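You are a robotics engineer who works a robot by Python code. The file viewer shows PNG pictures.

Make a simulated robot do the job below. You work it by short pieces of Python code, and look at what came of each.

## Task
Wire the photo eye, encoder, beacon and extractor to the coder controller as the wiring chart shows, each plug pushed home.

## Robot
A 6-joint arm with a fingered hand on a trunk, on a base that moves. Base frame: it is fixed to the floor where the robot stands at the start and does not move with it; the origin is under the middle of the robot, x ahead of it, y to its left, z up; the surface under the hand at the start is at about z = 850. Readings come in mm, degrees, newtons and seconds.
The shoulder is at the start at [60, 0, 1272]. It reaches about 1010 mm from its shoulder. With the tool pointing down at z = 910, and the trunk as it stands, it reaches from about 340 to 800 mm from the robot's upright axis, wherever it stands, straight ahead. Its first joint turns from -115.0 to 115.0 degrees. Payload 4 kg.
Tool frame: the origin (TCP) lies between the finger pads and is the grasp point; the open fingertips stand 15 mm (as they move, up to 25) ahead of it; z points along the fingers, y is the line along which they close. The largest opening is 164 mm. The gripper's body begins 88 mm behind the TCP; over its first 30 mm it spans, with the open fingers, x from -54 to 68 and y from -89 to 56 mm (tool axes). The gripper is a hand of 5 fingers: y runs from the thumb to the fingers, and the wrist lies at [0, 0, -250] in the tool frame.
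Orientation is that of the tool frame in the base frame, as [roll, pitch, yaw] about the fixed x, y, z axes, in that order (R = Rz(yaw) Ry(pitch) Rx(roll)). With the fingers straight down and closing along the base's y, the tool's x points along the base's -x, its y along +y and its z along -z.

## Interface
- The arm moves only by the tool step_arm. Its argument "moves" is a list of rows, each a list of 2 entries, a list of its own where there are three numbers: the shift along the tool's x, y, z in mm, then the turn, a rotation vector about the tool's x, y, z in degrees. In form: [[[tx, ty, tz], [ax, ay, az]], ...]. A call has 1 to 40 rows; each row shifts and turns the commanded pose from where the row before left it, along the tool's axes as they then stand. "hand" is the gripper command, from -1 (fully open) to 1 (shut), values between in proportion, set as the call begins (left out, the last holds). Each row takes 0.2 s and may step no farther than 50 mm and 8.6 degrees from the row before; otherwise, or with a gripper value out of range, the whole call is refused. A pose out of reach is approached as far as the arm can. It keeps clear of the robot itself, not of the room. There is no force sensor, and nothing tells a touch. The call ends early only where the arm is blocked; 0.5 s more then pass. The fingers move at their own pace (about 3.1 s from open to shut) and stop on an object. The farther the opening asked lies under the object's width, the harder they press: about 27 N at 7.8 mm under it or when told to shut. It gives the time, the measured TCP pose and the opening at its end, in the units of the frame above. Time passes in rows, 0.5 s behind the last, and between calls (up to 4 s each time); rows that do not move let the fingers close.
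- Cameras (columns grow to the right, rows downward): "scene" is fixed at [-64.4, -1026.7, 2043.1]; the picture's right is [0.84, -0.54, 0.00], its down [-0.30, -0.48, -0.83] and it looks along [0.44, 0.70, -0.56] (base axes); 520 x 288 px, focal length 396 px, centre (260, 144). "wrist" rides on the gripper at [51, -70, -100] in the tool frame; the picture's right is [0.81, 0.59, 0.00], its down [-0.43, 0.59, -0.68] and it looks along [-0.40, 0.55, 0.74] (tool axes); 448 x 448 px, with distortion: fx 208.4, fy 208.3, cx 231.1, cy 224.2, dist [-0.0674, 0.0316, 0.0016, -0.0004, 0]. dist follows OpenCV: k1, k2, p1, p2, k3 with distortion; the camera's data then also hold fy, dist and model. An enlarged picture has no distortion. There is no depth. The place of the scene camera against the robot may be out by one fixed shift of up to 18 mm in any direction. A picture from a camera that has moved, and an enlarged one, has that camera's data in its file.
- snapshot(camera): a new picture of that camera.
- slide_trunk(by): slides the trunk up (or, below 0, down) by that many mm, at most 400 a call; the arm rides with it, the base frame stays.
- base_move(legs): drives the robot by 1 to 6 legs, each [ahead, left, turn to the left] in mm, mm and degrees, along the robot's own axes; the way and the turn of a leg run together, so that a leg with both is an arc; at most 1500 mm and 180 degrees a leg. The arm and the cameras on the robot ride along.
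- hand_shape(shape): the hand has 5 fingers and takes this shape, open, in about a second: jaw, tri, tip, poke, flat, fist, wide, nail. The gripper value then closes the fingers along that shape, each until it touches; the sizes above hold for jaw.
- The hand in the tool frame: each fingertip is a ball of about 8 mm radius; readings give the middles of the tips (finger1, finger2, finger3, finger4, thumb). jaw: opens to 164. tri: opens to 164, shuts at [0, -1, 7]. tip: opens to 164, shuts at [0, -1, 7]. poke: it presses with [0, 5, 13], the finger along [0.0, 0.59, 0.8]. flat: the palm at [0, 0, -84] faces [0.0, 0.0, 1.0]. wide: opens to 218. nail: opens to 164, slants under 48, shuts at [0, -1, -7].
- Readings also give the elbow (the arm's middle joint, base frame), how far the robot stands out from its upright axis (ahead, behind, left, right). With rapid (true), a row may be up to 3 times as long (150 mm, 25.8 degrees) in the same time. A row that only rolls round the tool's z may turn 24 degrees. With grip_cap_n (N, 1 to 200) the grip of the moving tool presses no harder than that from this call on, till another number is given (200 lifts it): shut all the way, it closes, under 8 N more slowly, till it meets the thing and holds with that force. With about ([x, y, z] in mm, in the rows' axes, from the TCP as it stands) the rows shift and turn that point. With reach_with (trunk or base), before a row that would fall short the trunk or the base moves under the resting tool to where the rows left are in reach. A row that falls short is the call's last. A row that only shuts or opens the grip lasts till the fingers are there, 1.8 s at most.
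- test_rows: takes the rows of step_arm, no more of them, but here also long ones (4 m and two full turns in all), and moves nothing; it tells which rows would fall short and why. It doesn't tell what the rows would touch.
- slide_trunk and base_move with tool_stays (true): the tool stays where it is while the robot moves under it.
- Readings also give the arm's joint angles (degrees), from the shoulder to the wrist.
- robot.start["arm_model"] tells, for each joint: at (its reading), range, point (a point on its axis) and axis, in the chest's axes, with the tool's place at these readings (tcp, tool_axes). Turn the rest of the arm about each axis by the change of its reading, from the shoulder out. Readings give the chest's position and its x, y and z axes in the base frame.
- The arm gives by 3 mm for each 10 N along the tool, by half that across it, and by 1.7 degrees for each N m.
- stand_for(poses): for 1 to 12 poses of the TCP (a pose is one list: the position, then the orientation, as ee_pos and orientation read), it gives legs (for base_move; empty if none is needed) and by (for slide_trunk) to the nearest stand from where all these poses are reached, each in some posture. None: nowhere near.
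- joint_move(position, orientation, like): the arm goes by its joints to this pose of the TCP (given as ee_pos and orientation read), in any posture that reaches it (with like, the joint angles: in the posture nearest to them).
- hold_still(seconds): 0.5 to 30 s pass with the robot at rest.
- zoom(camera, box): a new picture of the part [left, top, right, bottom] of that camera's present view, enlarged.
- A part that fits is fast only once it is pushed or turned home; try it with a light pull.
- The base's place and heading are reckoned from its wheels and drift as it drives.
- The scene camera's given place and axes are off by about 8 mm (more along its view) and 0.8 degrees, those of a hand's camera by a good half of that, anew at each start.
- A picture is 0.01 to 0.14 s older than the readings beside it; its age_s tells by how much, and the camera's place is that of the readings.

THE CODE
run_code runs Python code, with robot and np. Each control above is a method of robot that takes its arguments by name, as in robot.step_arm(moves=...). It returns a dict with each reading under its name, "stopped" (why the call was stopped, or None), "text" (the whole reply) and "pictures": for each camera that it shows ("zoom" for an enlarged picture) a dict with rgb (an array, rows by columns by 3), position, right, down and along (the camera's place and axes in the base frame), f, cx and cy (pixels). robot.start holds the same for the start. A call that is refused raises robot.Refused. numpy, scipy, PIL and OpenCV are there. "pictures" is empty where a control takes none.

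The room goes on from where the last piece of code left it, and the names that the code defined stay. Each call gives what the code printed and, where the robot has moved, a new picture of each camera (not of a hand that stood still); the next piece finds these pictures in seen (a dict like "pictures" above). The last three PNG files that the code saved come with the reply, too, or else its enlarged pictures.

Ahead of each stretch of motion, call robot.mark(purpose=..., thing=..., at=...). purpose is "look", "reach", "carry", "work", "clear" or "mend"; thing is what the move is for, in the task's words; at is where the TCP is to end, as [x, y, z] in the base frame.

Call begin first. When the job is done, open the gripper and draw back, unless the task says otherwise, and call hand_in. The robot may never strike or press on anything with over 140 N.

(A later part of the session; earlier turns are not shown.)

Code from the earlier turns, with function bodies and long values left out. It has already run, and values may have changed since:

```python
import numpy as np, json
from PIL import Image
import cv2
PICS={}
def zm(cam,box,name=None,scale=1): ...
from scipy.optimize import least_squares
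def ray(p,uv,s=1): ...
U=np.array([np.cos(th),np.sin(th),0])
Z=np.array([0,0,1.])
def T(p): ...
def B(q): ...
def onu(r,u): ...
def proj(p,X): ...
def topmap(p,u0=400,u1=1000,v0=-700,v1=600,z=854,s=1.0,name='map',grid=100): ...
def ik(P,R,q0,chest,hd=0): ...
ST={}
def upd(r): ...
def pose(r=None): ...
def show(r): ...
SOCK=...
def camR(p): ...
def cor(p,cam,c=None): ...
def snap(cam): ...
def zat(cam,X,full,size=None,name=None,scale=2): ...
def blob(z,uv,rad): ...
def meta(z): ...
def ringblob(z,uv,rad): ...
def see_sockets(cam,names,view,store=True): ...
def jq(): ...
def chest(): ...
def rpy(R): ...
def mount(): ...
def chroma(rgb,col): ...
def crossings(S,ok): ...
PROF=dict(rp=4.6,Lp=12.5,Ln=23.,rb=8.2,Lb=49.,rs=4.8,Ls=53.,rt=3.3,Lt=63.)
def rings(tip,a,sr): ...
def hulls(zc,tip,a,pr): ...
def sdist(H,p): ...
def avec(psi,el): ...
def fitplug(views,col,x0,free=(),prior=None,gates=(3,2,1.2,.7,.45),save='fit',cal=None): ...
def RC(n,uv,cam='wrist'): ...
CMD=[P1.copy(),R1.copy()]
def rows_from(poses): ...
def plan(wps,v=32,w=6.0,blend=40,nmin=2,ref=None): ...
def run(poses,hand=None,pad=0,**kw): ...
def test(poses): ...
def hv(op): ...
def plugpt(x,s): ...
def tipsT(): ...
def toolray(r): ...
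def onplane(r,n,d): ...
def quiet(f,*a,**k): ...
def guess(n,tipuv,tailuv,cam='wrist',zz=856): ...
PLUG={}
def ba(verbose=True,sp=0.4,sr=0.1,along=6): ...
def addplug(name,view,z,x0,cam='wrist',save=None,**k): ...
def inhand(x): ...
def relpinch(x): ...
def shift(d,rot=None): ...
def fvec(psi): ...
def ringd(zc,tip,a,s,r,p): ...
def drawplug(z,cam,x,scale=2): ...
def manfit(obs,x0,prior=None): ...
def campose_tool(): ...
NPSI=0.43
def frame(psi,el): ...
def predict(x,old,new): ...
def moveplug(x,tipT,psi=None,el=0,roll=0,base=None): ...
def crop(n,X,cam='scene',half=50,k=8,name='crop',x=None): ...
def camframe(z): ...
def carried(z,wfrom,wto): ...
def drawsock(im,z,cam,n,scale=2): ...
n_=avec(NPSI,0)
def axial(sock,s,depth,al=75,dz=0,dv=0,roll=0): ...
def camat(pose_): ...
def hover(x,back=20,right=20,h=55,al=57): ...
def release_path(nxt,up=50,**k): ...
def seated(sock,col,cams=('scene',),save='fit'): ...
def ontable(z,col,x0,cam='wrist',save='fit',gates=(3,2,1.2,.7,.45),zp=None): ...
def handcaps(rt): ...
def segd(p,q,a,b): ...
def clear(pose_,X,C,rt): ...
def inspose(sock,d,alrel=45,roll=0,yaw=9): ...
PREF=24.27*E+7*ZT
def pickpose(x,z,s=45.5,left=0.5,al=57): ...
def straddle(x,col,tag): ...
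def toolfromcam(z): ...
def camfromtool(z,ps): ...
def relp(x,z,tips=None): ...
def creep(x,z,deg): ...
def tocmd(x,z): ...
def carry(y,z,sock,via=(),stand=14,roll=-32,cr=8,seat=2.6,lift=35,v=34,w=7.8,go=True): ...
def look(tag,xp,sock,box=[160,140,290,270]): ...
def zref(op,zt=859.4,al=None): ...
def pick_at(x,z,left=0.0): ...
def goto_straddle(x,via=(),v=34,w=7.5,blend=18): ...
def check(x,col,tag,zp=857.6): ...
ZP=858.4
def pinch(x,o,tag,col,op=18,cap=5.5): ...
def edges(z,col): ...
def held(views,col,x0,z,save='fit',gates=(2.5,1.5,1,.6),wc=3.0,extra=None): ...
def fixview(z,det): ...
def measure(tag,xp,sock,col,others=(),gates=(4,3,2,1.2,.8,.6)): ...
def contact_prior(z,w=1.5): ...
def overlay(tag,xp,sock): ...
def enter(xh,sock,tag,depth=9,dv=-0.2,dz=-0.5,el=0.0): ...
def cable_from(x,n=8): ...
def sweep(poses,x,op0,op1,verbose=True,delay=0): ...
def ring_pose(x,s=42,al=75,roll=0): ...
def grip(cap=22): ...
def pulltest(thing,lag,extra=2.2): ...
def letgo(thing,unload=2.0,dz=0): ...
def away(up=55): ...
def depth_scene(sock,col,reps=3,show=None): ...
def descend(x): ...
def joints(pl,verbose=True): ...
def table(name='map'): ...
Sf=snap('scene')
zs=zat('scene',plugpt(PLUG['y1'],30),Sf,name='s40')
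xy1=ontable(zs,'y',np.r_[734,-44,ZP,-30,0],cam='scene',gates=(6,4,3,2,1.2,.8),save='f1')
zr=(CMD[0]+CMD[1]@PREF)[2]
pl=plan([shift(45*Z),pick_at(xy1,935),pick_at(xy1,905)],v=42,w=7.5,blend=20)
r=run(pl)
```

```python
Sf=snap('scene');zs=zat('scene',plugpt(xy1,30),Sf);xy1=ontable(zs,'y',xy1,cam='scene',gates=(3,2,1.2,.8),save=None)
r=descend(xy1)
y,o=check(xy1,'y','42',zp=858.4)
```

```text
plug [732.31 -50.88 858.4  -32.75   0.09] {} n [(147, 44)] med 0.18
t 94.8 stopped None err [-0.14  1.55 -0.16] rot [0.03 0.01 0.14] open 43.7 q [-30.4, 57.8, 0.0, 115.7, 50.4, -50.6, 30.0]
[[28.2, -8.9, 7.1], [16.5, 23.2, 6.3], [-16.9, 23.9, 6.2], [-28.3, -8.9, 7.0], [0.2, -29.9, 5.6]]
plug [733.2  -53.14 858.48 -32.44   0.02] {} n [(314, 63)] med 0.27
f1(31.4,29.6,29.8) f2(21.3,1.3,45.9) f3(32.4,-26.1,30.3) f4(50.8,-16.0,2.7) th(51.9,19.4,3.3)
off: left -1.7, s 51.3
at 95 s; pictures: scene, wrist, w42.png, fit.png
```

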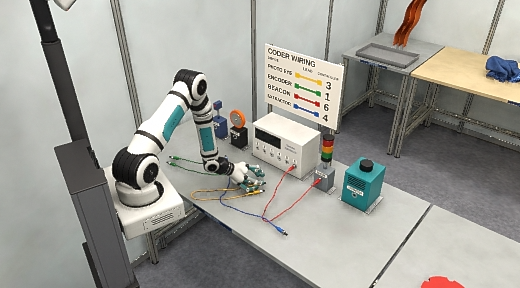

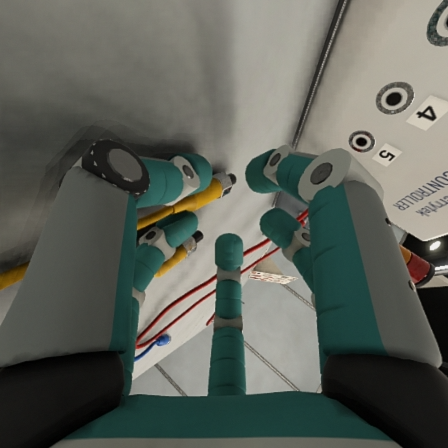

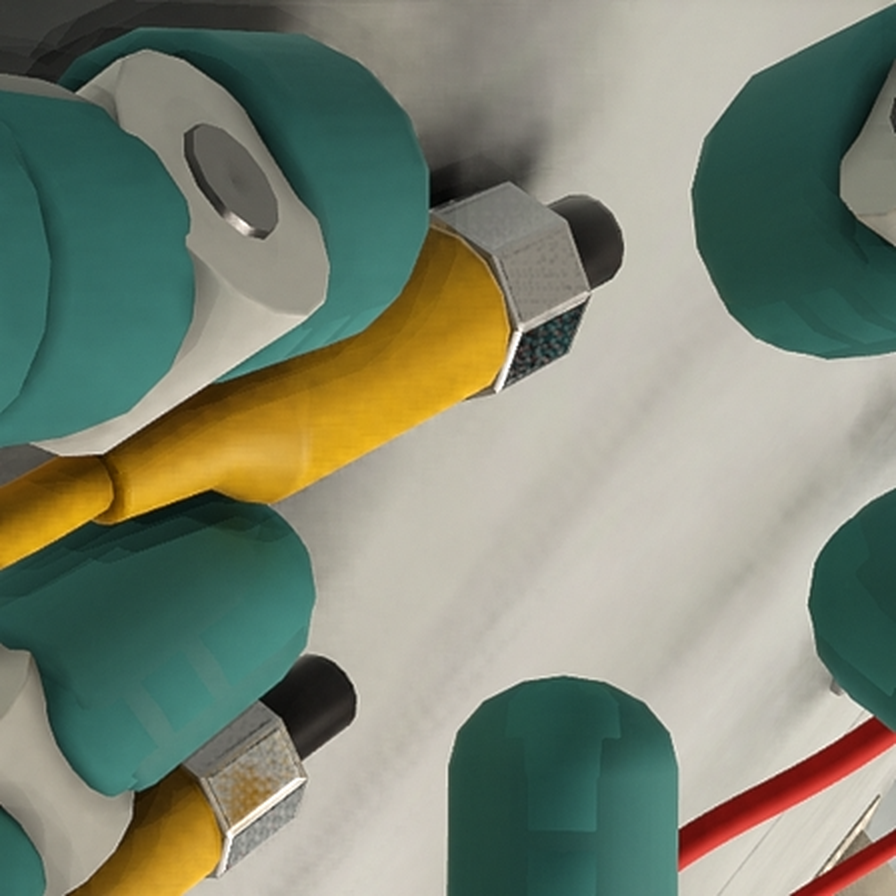

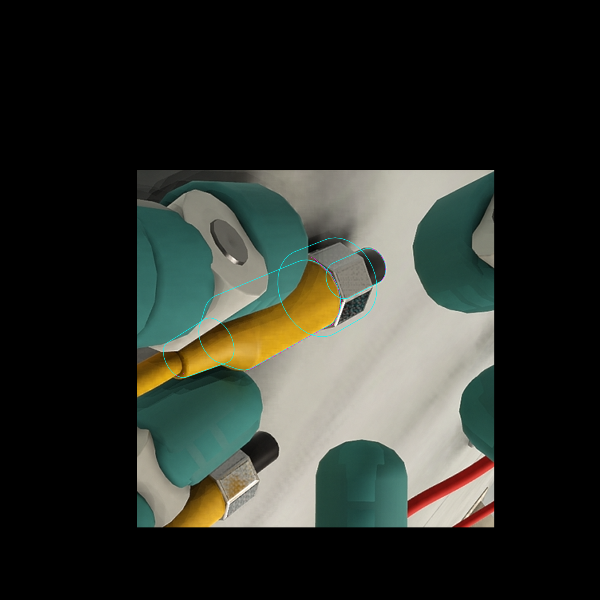

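```python
import inspect
z=pinch(y,o,'43','y'); y2=held([(z,'wrist')],'y',y+[0,0,13,4,1],z)
```

```text
t 95.8 stopped None err [-0.28  1.99  0.55] rot [0.06 0.2  0.03] open 36.3 q [-29.9, 58.6, 0.0, 115.1, 49.7, -50.6, 30.2]
[[18.7, -6.3, 4.8], [12.3, 16.8, 4.3], [-11.9, 17.6, 4.0], [-22.7, -5.7, 5.3], [-0.1, -25.2, 5.7]]
t 97.6 stopped None err [ 0.69  0.34 -1.15] rot [0.06 0.2  0.03] open 32.6 q [-29.8, 56.8, 0.0, 116.2, 49.9, -50.2, 29.6]
[[16.6, -5.6, 4.9], [10.9, 15.6, 4.9], [-11.0, 14.9, 4.5], [-21.3, -4.6, 6.0], [-0.2, -22.5, 6.0]]
plug [735.64 -50.94 869.33 -24.23   0.4 ] {} n [(340, 0)] med 0.33
f1(31.9,17.3,21.3) f2(26.4,-0.8,32.6) f3(37.0,-16.7,21.9) f4(48.0,-12.0,3.3) th(45.1,15.5,1.6)
at 98 s; pictures: scene, wrist, w43.png, fit.png
```

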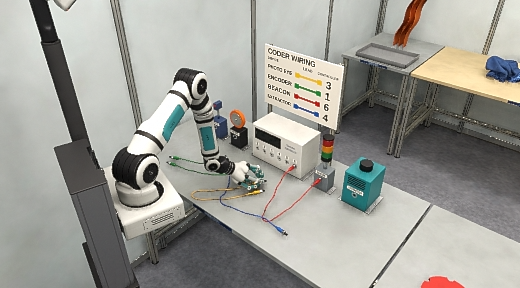

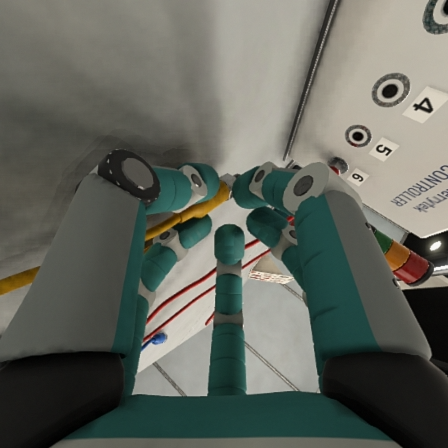

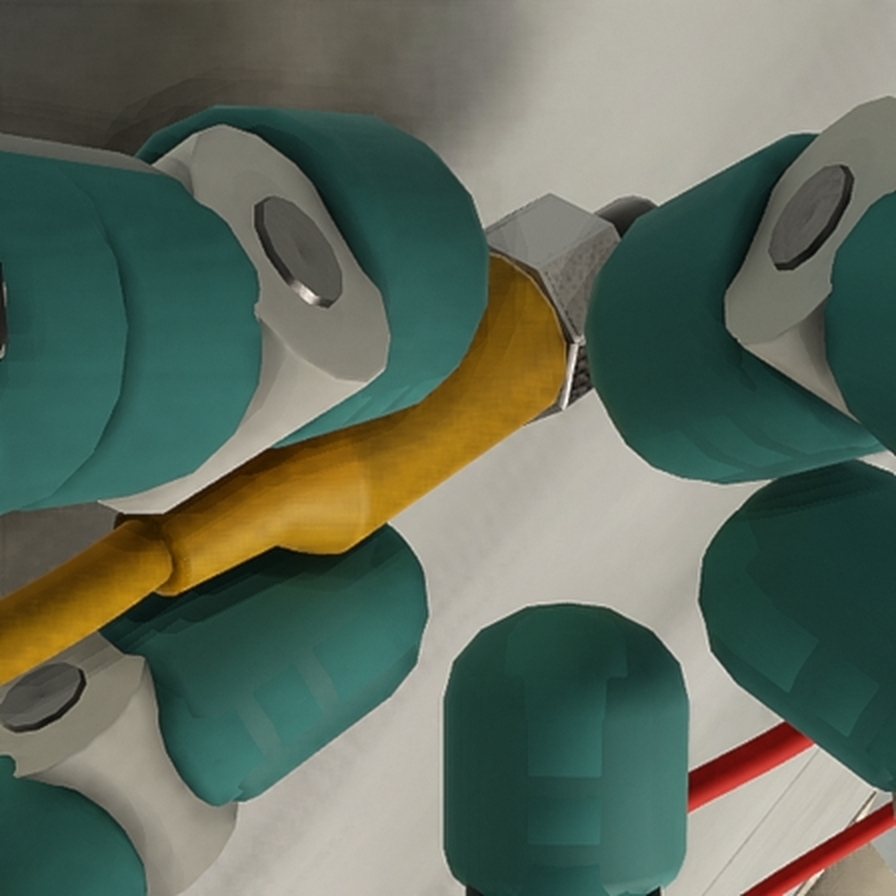

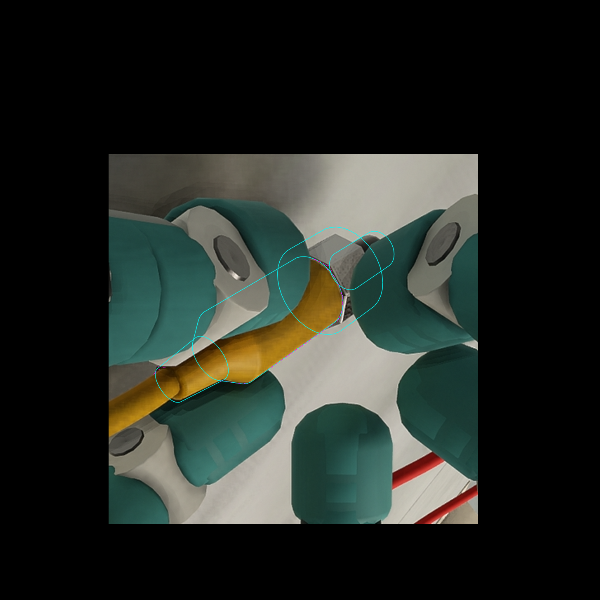

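```python
table()
```

```text
at 98 s; pictures: map.png
```

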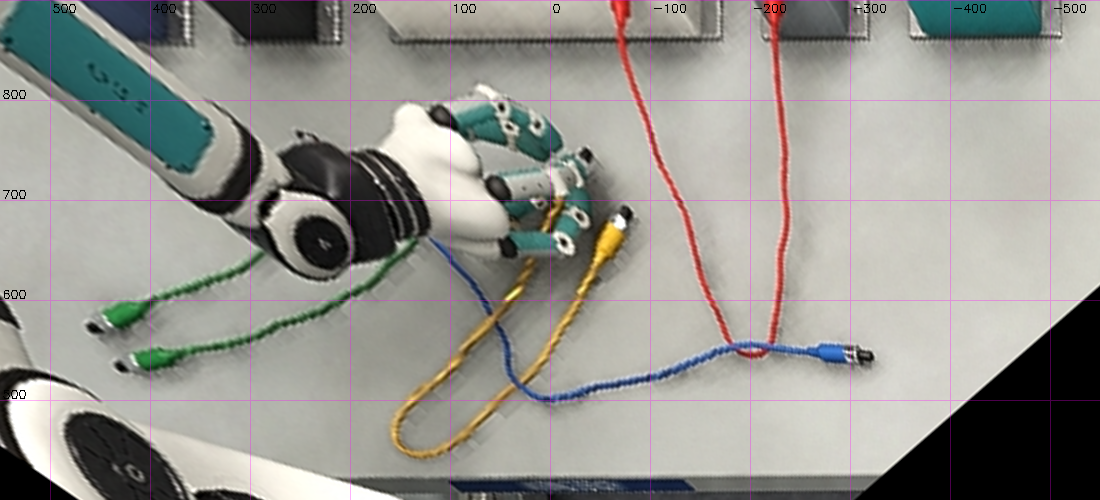

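```python
yy=y2.copy()
for ro in (-32,-22):
    pl=carry(yy,z,'pe',via=[([735,60,922],-12,2,-8),([775,330,930],0,1,ro*.8)],seat=0,lift=22,cr=8,roll=ro,go=False)
    joints(pl)
print(robot.start['arm_model'])
S=snap('scene');zat('scene',SOCK['pe']-30*n_,S,name='spe')
```

```text
17 rows
would fall short: row 17 (row 17: the arm is stretched; short by 8.0 mm and 0.0 degrees; the last pose is in reach with the trunk moved by -50.0 mm; with reach_with the robot looks for a place from which the rows are in reach)
fingertips at the last pose, as now bent (base frame): [[653.0, 649.0, 928.0], [663.0, 642.0, 947.0], [657.0, 620.0, 947.0], [646.0, 612.0, 930.0], [642.0, 634.0, 913.0]]
[[-30 -31 -35 -38 -42 -45 -49 -52 -55 -57 -60 -62 -64 -64 -65 -65 -65]
 [ 55  53  51  49  49  50  52  53  56  58  61  64  68  74  83  93  99]
 [117 118 118 117 115 112 108 104  99  93  87  80  72  60  44  24  12]
 [ 51  53  57  62  67  73  79  84  89  94  98 101 105 109 112 116 117]
 [-50 -49 -46 -44 -43 -44 -45 -46 -48 -50 -52 -55 -57 -61 -65 -70 -72]
 [ 29  26  20  12   5  -1  -7 -13 -20 -26 -32 -38 -45 -53 -63 -73 -79]
 [  0   0   0   0   0   0   0   0   0   0   0   0   0   0   0   0   6]]
17 rows
every row is in reach
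fingertips at the last pose, as now bent (base frame): [[654.0, 648.0, 932.0], [664.0, 637.0, 949.0], [658.0, 616.0, 946.0], [646.0, 610.0, 929.0], [641.0, 635.0, 915.0]]
[[-30 -31 -35 -38 -41 -45 -48 -51 -54 -56 -59 -61 -62 -63 -63 -64 -64]
 [ 55  53  51  49  49  49  51  52  54  56  58  61  64  69  76  82  85]
 [117 118 118 117 116 113 109 105 101  96  91  85  78  68  55  43  36]
 [ 51  53  57  62  67  72  77  82  86  91  95  98 102 107 112 115 117]
 [-50 -49 -46 -44 -43 -43 -43 -44 -45 -46 -47 -49 -50 -53 -56 -59 -61]
 [ 29  26  20  12   5   0  -5 -10 -15 -20 -25 -31 -37 -45 -53 -60 -64]
 [  0   0   0   0   0   0   0   0   0   0   0   0   0   0   0   0   0]]
{'at': [5.14, 5.1, 0.0, 107.52, 0.04, 67.37, -95.21], 'range': [[-112.0, 112.0], [-18.0, 155.0], [0.0, 0.0], [2.0, 147.0], [-164.0, 164.0], [-81.0, 81.0], [-172.0, 172.0]], 'point': [[58.8, -0.9, -99.6], [58.7, -0.9, 0.4], [68.0, -1.9, 105.8], [128.2, -7.5, 348.4], [262.1, -19.5, 334.7], [514.9, -42.1, 229.2], [515.0, -42.0, 159.2]], 'axis': [[0.001, 0.0007, -1.0], [0.0895, 0.996, 0.0008], [0.0, 0.0, 0.0], [0.0895, 0.996, 0.0008], [0.9198, -0.0824, -0.3838], [0.0898, 0.996, 0.0015], [0.0012, 0.0014, -1.0]], 'slides': [False, False, False, False, False, False, False], 'tcp': [515.2, -41.8, -20.8], 'tool_axes': [[-1.0, -0.0009, -0.0012], [-0.0009, 1.0, 0.0014], [0.0012, 0.0014, -1.0]]}
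at 98 s; pictures: scene, wrist, spe.png
```

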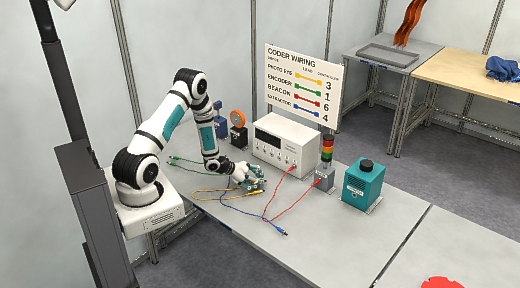

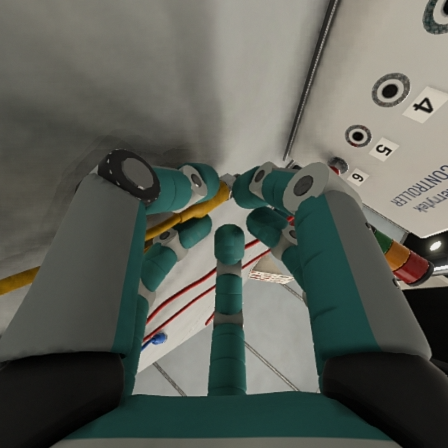

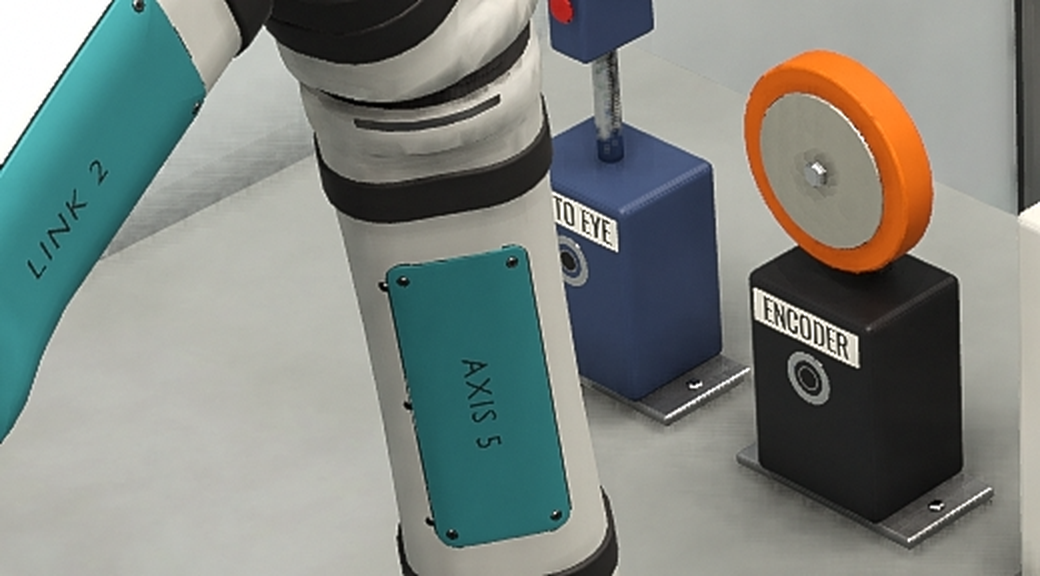

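```python
xh=tocmd(creep(yy,z,8),z);sk=T(SOCK['pe'])
q0=np.array([-64,85,36,117,-61,-64.])
camp=cor(S,'scene')['position']
for ro in (0,-10,-15,-20,-25):
    for d in (-14,5):
        P,R=moveplug(xh,sk+[d,0,0],roll=ro)
        q,e=ik(P,R,q0,chest())
        caps=[(P+R@a,P+R@b,r_) for a,b,r_ in handcaps([22.5]*5)]
        x=np.r_[sk+[d,0,0],NPSI,0]
        vis=[min(segd(plugpt(x,s),camp,a,b)-r_ for a,b,r_ in caps) for s in (0,6,13,20,30)]
        print(ro,d,q.round(0),round(e,1),np.round(vis,0))
x=np.r_[sk+[19,0,0],NPSI,0]
for al,ro in ((76,0),(76,-10),(70,0)):
    P,R=ring_pose(x,42,al,ro);print(al,ro,ik(P,R,q0,chest()))
```

```text
0 -14 [-60.  70.  62. 111. -38. -39.] 0.0 [-1. -4. -7. -3.  2.]
0 5 [-59.  73.  57. 114. -39. -44.] 0.0 [-1. -4. -7. -3.  1.]
-10 -14 [-62.  76.  52. 115. -48. -51.] 0.0 [ 4.  0. -2. -0.  1.]
-10 5 [-61.  79.  46. 117. -49. -55.] 0.0 [ 4.  0. -2. -0.  0.]
-15 -14 [-63.  79.  46. 116. -53. -56.] 0.0 [6. 3. 1. 2. 0.]
-15 5 [-61.  83.  39. 118. -54. -60.] 0.0 [6. 3. 1. 2. 0.]
-20 -14 [-63.  83.  39. 117. -59. -62.] 0.0 [ 8.  5.  3.  4. -0.]
-20 5 [-62.  88.  30. 119. -60. -67.] 0.0 [ 8.  5.  3.  4. -0.]
-25 -14 [-64.  89.  30. 117. -64. -68.] 0.0 [10.  7.  5.  6. -0.]
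-25 5 [-63.  98.  12. 120. -67. -77.] 2.5 [10.  7.  5.  6. -0.]
76 0 (array([-60.  ,  80.63,  64.49,  56.44, -52.87,   6.55]), np.float64(5.429629234657697e-13))
76 -10 (array([-60.72,  81.78,  62.  ,  60.47, -53.95,  -6.3 ]), np.float64(3.649097681989524e-13))
70 0 (array([-59.51,  77.5 ,  66.24,  60.99, -46.79,   2.56]), np.float64(3.865893588980546e-13))
at 98 s; pictures: none, as the robot has not moved
```

```python
robot.mark(purpose='carry',thing='yellow lead, plug for the photo eye',at=(SOCK['pe']-45*n_+8*Z).tolist())
xp=carry(yy,z,'pe',via=[([735,60,922],-12,2,-6),([775,330,930],0,1,-13)],seat=0,lift=22,cr=6,roll=-16)
print(xp);look('44',xp,'pe');overlay('44',xp,'pe')
```

```text
17 rows
every row is in reach
fingertips at the last pose, as now bent (base frame): [[653.0, 647.0, 935.0], [664.0, 634.0, 951.0], [658.0, 614.0, 945.0], [646.0, 610.0, 927.0], [641.0, 636.0, 917.0]]
t 102.3 stopped None err [1.78 0.   1.35] rot [0.09 0.21 0.21] open 32.9 q [-62.8, 78.3, 0.0, 48.6, 112.6, -53.1, -53.2]
[[16.5, -6.2, 4.5], [10.9, 15.6, 4.9], [-11.0, 14.9, 4.5], [-21.3, -4.6, 6.0], [-0.2, -22.5, 6.0]]
[838.7  413.93 920.19   0.43   0.  ]
at 102 s; pictures: scene, wrist, s44.png, s44c.png, ov.png
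```

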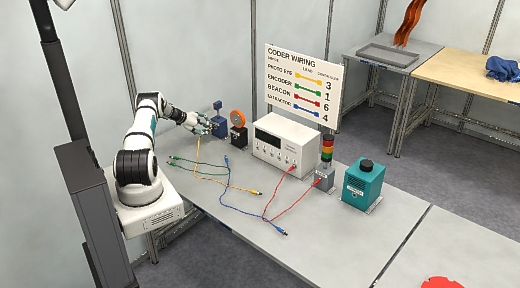

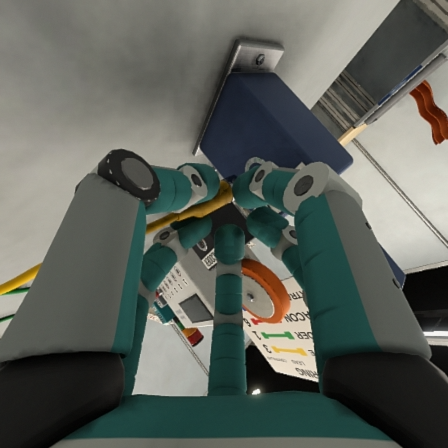

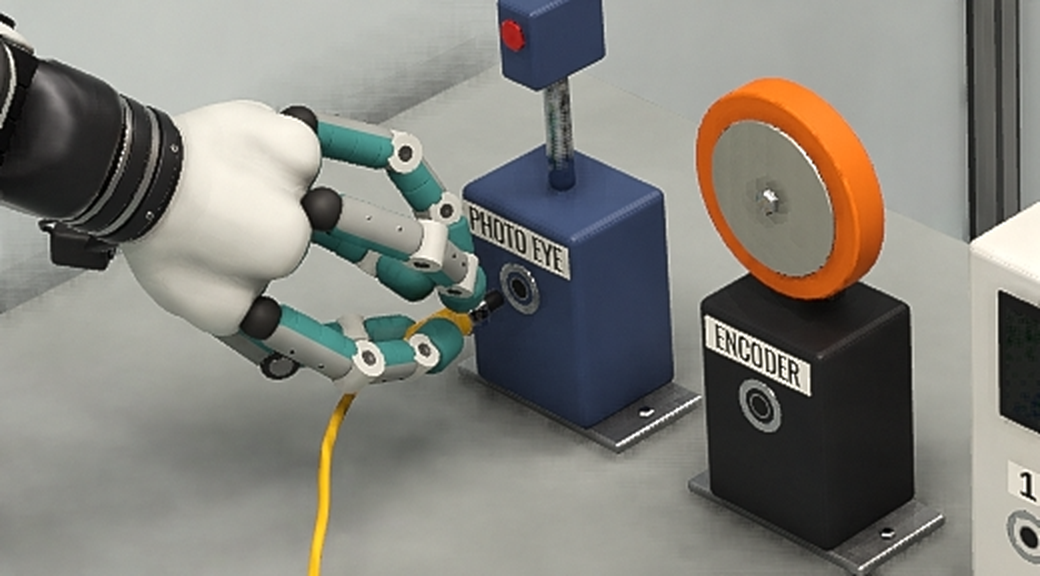

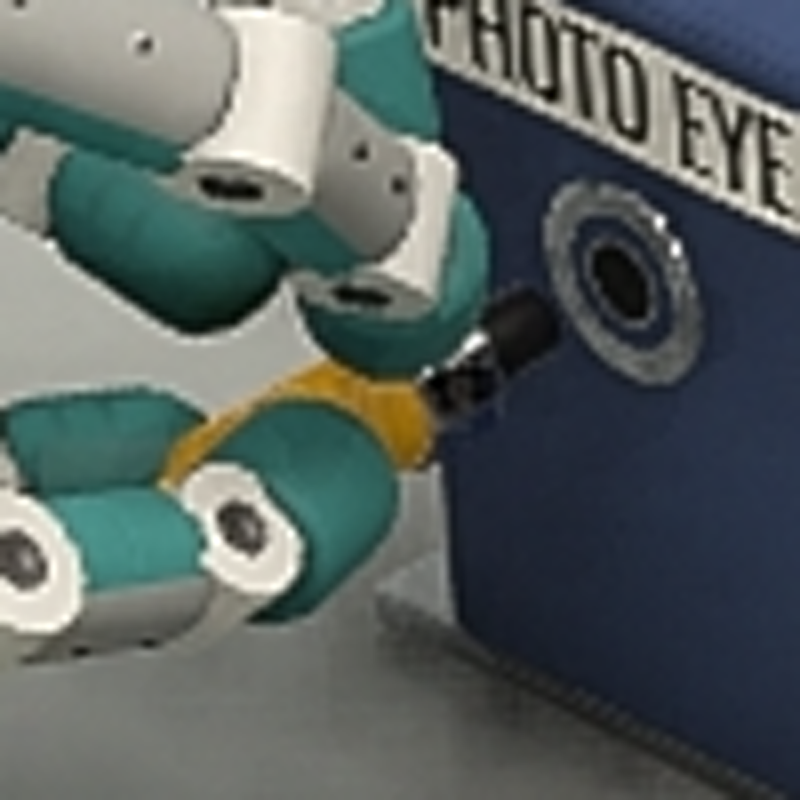

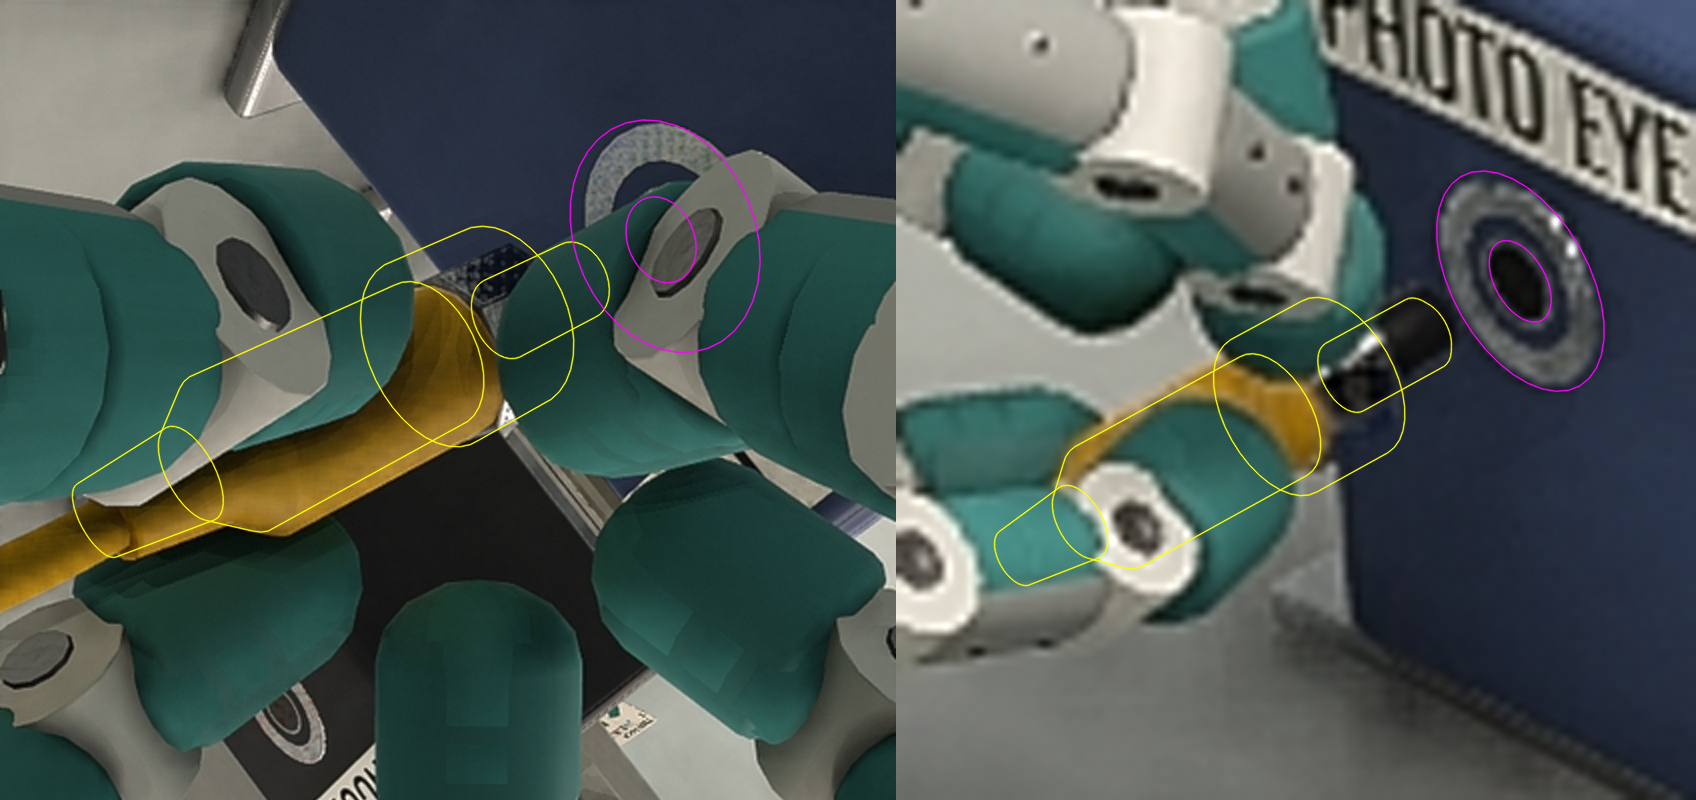

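```python
print({k:T(v).round(2) for k,v in SOCK.items()})
print(PROF)
def gam(n,g=0.55,scale=2,out=None):
    im=(255*(PICS[n]['rgb']/255.)**g).astype(np.uint8)
    Image.fromarray(cv2.resize(im,None,fx=scale,fy=scale,interpolation=cv2.INTER_CUBIC)).save((out or n+'g')+'.png')
gam('w44');gam('s44c')
```

```text
{'pe': array([852.7 , 413.93, 920.19]), 'enc': array([853.85, 264.42, 920.19]), 's1': array([855.05, 109.95, 920.19]), 's2': array([855.4 ,  64.04, 920.19]), 's3': array([855.76,  18.14, 920.19]), 's4': array([856.11, -27.77, 920.19]), 's5': array([856.47, -73.67, 920.19]), 's6': array([ 856.82, -119.58,  920.19]), 'be': array([ 857.94, -264.48,  920.19]), 'ex': array([ 859.26, -434.39,  920.19])}
{'rp': 4.3, 'Lp': 13.0, 'Ln': 23.8, 'rb': 7.55, 'Lb': 48.7, 'rs': 4.45, 'Ls': 53.0, 'rt': 3.38, 'Lt': 62.6}
at 102 s; pictures: w44g.png, s44cg.png
```

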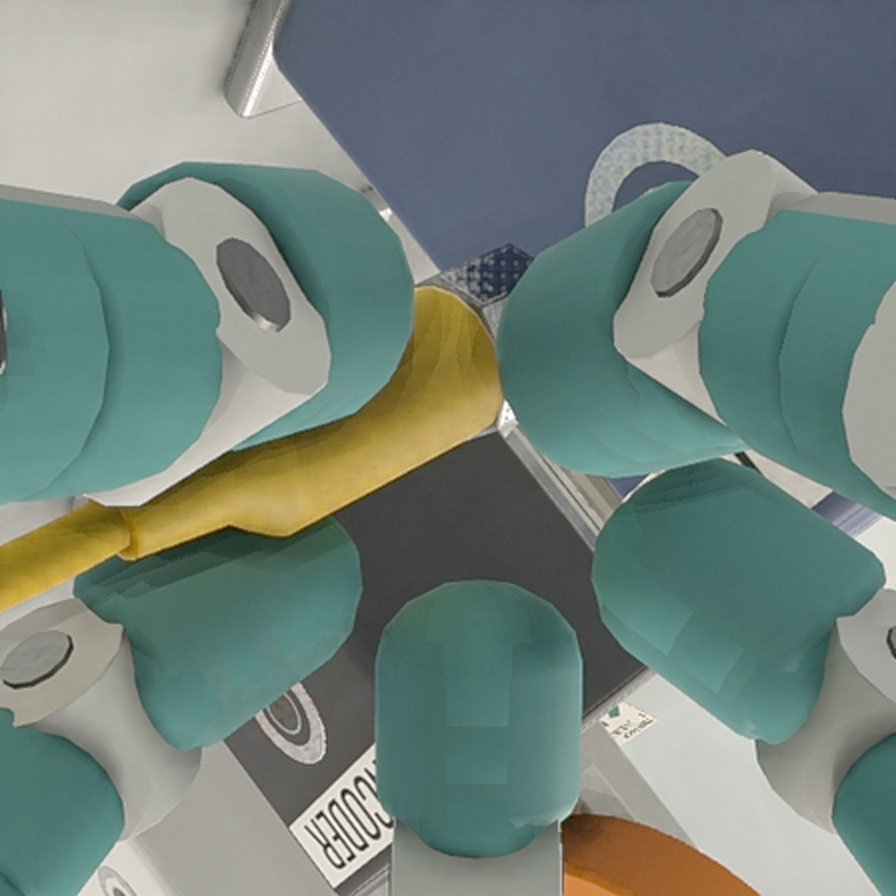

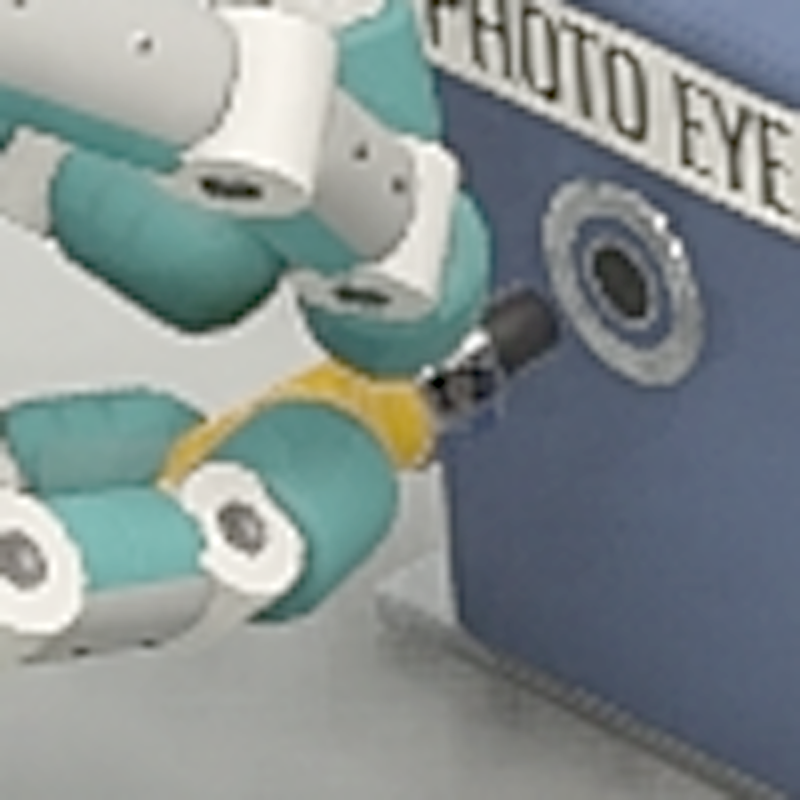

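```python
def ringfit(n,cam,sock,outer,inner=(),r=None):
    zc=cor(PICS[n],cam);c0=SOCK[sock]
    pts=[np.array([T(onu(ray(zc,np.array(p)/2),c0@U))[1:] for p in P]) for P in (outer,inner) if len(P)]
    def f(c):
        res=[np.linalg.norm(p-c[:2],axis=1)-c[2+i] for i,p in enumerate(pts)]
        if r is not None: res.append((c[2:2+len(pts)]-np.array(r[:len(pts)]))*2)
        return np.concatenate(res)
    s=least_squares(f,np.r_[T(c0)[1:],12.7,8.5]);print(n,'ring off',(s.x[:2]-T(c0)[1:]).round(2),'r',s.x[2:].round(2),'rms',np.sqrt(np.mean(s.fun**2)).round(2))
    return proj(zc,B(np.r_[c0@U,s.x[:2]]))[0]
ringfit('s44c','scene','pe',[(590,178),(560,192),(545,235),(555,285),(585,338),(620,370),(660,387),(690,372),(705,325),(695,272),(667,222),(630,190)])
oo=[(584,220),(585,195),(591,170),(603,148),(620,133),(640,125),(662,123),(683,128),(702,139),(722,155)];ii=[(612,213),(616,190),(628,174),(645,164),(665,162),(685,167),(703,178)]
ringfit('w44','wrist','pe',oo,ii)
uv=ringfit('w44','wrist','pe',oo,ii,r=(12.7,8.6))
PICS['w44f']=fixview(PICS['w44'],{'pe':(PICS['w44'],uv)})
obs=[('w44f','wrist',dict(body=[(485,428),(440,453),(390,480),(340,508),(300,531),(417,287)],front=[(445,289),(470,308),(490,343),(500,378),(500,405)],tail=[(140,558),(185,543),(225,526)],rear=[(128,520),(131,540),(127,556)])),
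     ('s44c','scene',dict(pin=[(492,305),(512,290),(535,287),(552,305),(560,330),(550,352),(520,368)],front=[(428,400),(435,430),(428,460)],body=[(170,458),(215,420),(270,390),(320,362),(405,472)]))]
xh=manfit(obs,xp,prior=contact_prior(PICS['w44f']));print(xh[:3]-T(SOCK['pe']));overlay('44',xh,'pe')
```

```text
s44c ring off [-0.26  0.13] r [12.95  8.5 ] rms 0.24
w44 ring off [1.4 0.3] r [12.42  8.34] rms 0.1
w44 ring off [1.28 0.57] r [12.66  8.58] rms 0.11
view fix [-0.58 -0.29 -0.35] [-0.02  0.01 -0.11] res 0.27732940140741474
plug [839.17 414.11 921.77   1.58   1.04] rms 1.28 sd [0.2  0.32 0.18 0.65 0.28]
[-13.52   0.19   1.58]
at 102 s; pictures: ov.png
```

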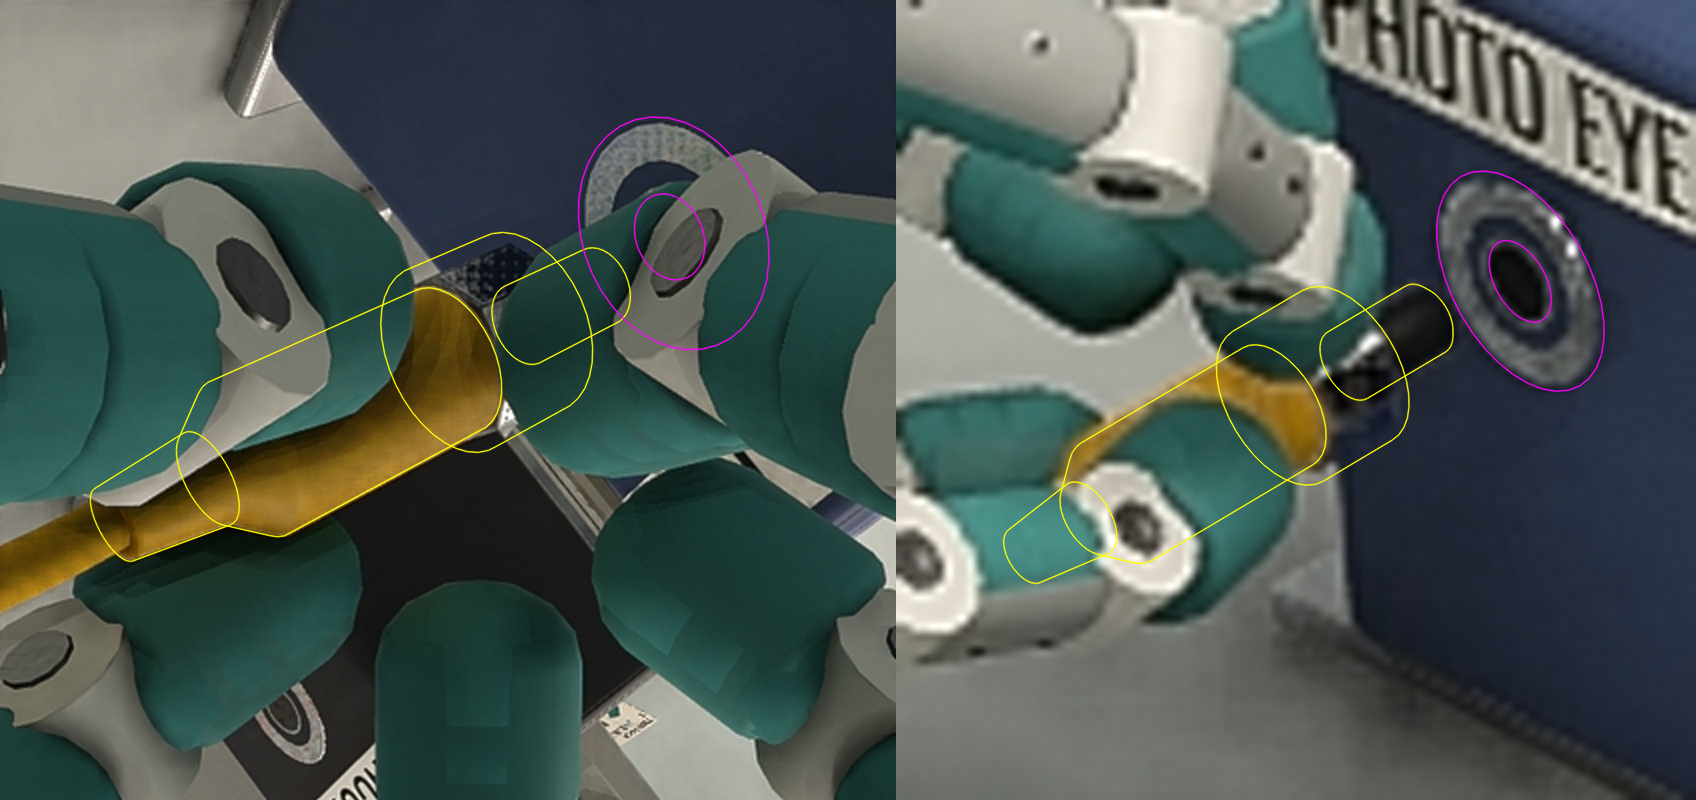

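```python
def enter2(xh,sock,tag,depth=9,dv=0,dz=-0.3,el=0.0,cap=16,d1=2.5):
    sk=T(SOCK[sock]);old=tuple(c.copy() for c in CMD);d0=xh[0]-sk[0]
    ds=[d for d in(-12,-7) if d>d0+3]+[-3,0,d1]
    pl=[moveplug(xh,sk+[d,dv,dz],el=el) for d in ds]
    p2=[moveplug(xh,sk+[d,dv,dz],el=el) for d in (d1+1.5,(d1+1.5+depth)/2,depth)]
    if np.linalg.norm(rows_from(pl)[0][1])>8: pl=plan([pl[0]],v=20,w=7)[:-1]+pl
    r=run(pl);print(r['fingertips'])
    r=run(p2,grip_cap_n=cap);print(r['fingertips'])
    xp=predict(xh,old,tuple(CMD));look(tag,xp,sock);overlay(tag,xp,sock);return xp
robot.mark(purpose='work',thing='yellow plug into the photo eye',at=(CMD[0]+23*n_).tolist())
xp=enter2(xh,'pe','45',depth=10)
```

```text
t 103.6 stopped None err [-0.57 -0.06 -0.28] rot [-0.18  0.09 -0.  ] open 32.9 q [-62.0, 82.9, 0.0, 39.3, 116.9, -55.4, -59.3]
[[16.5, -6.2, 4.5], [10.9, 15.6, 4.9], [-11.0, 14.9, 4.5], [-21.3, -4.6, 6.0], [-0.2, -22.5, 6.0]]
t 104.7 stopped None err [-2.47  0.17 -1.98] rot [-0.13  0.28  0.03] open 29.6 q [-61.7, 84.7, 0.0, 35.8, 118.2, -56.1, -61.5]
[[5.5, -4.4, -1.3], [7.0, 7.3, -0.3], [-4.8, 6.3, 0.6], [-16.5, 0.7, 3.3], [0.6, -19.1, 4.0]]
at 105 s; pictures: scene, wrist, s45.png, s45c.png, ov.png
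```

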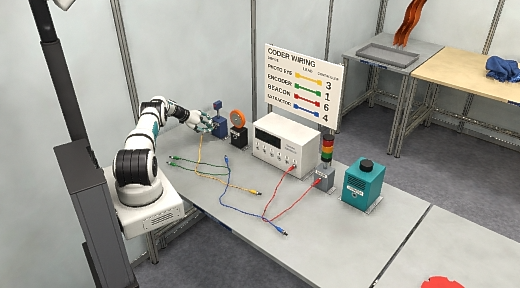

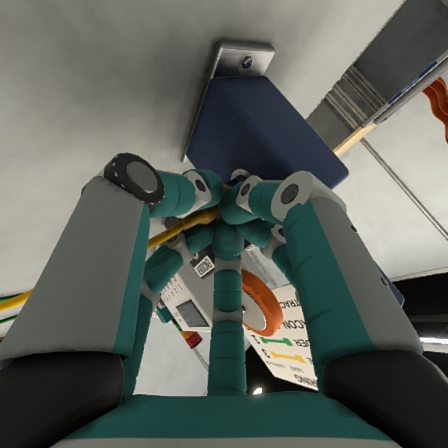

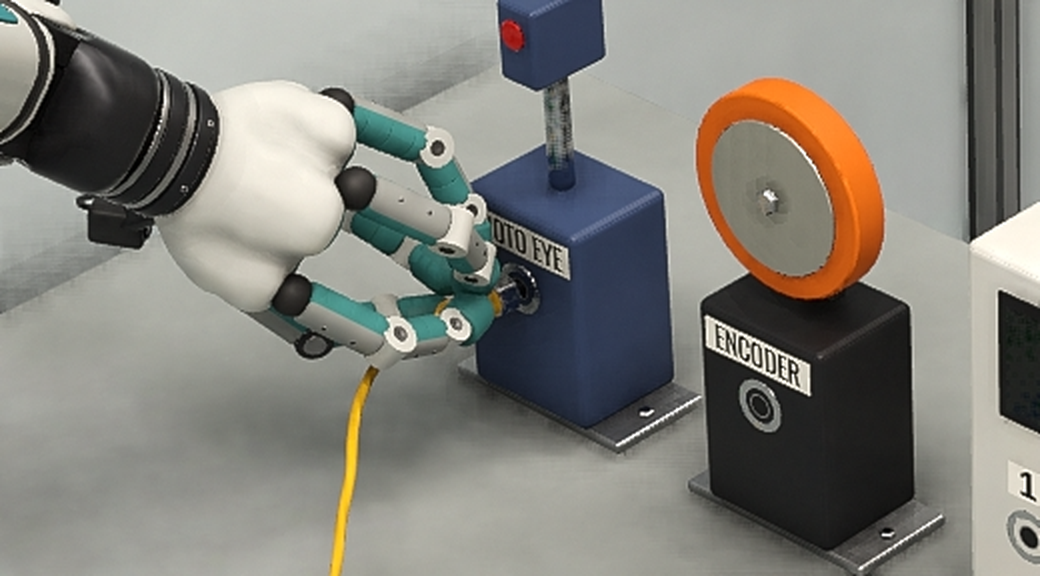

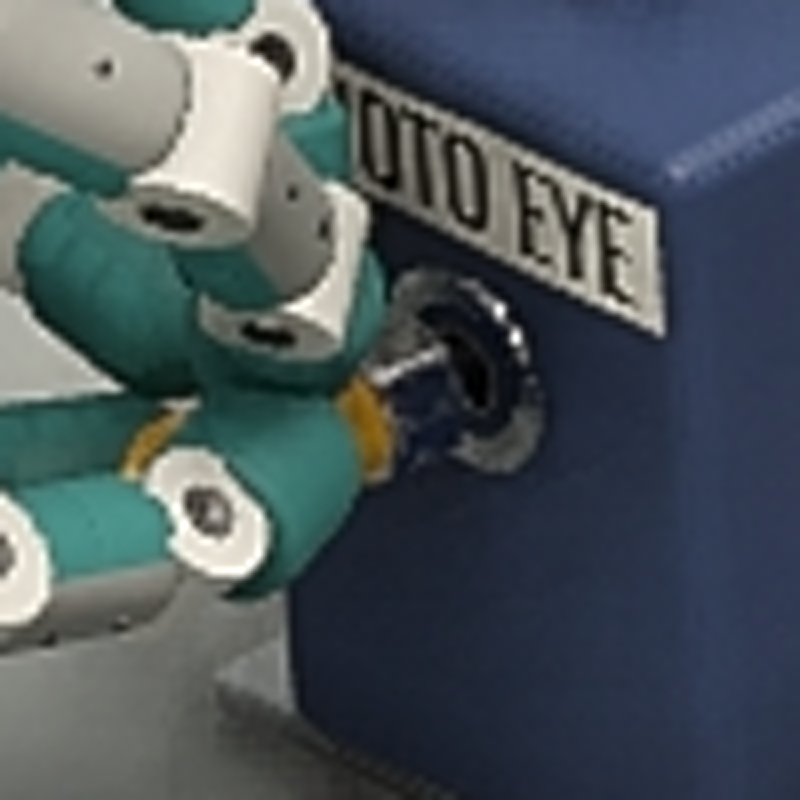

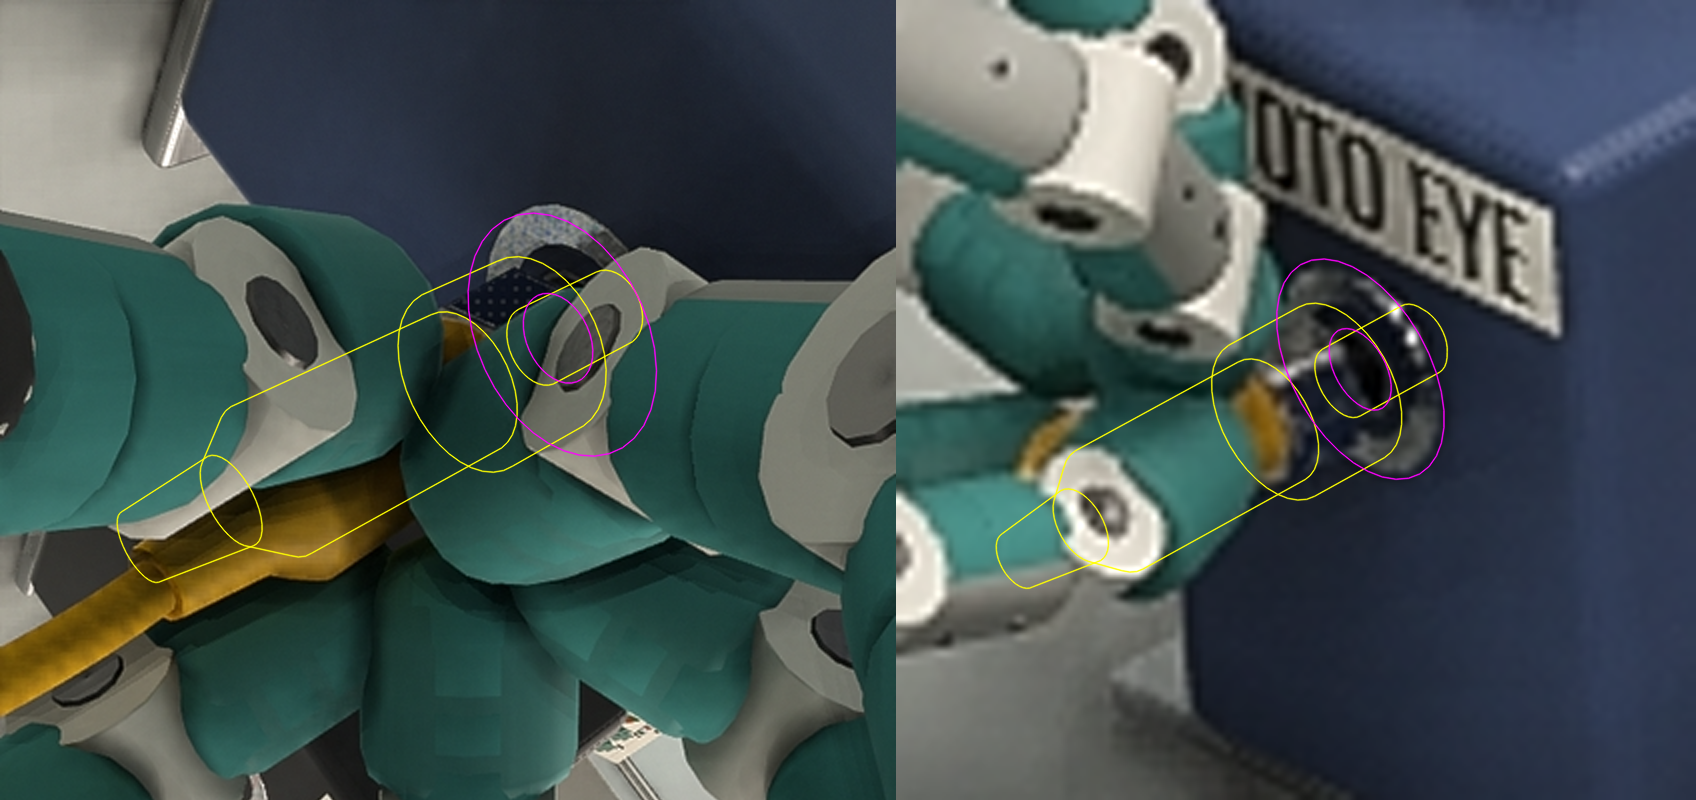

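```python
gam('w45');gam('s45c');print(ST['t'],ST['fingertips'])
```

```text
104.7 [[5.5, -4.4, -1.3], [7.0, 7.3, -0.3], [-4.8, 6.3, 0.6], [-16.5, 0.7, 3.3], [0.6, -19.1, 4.0]]
at 105 s; pictures: w45g.png, s45cg.png
```

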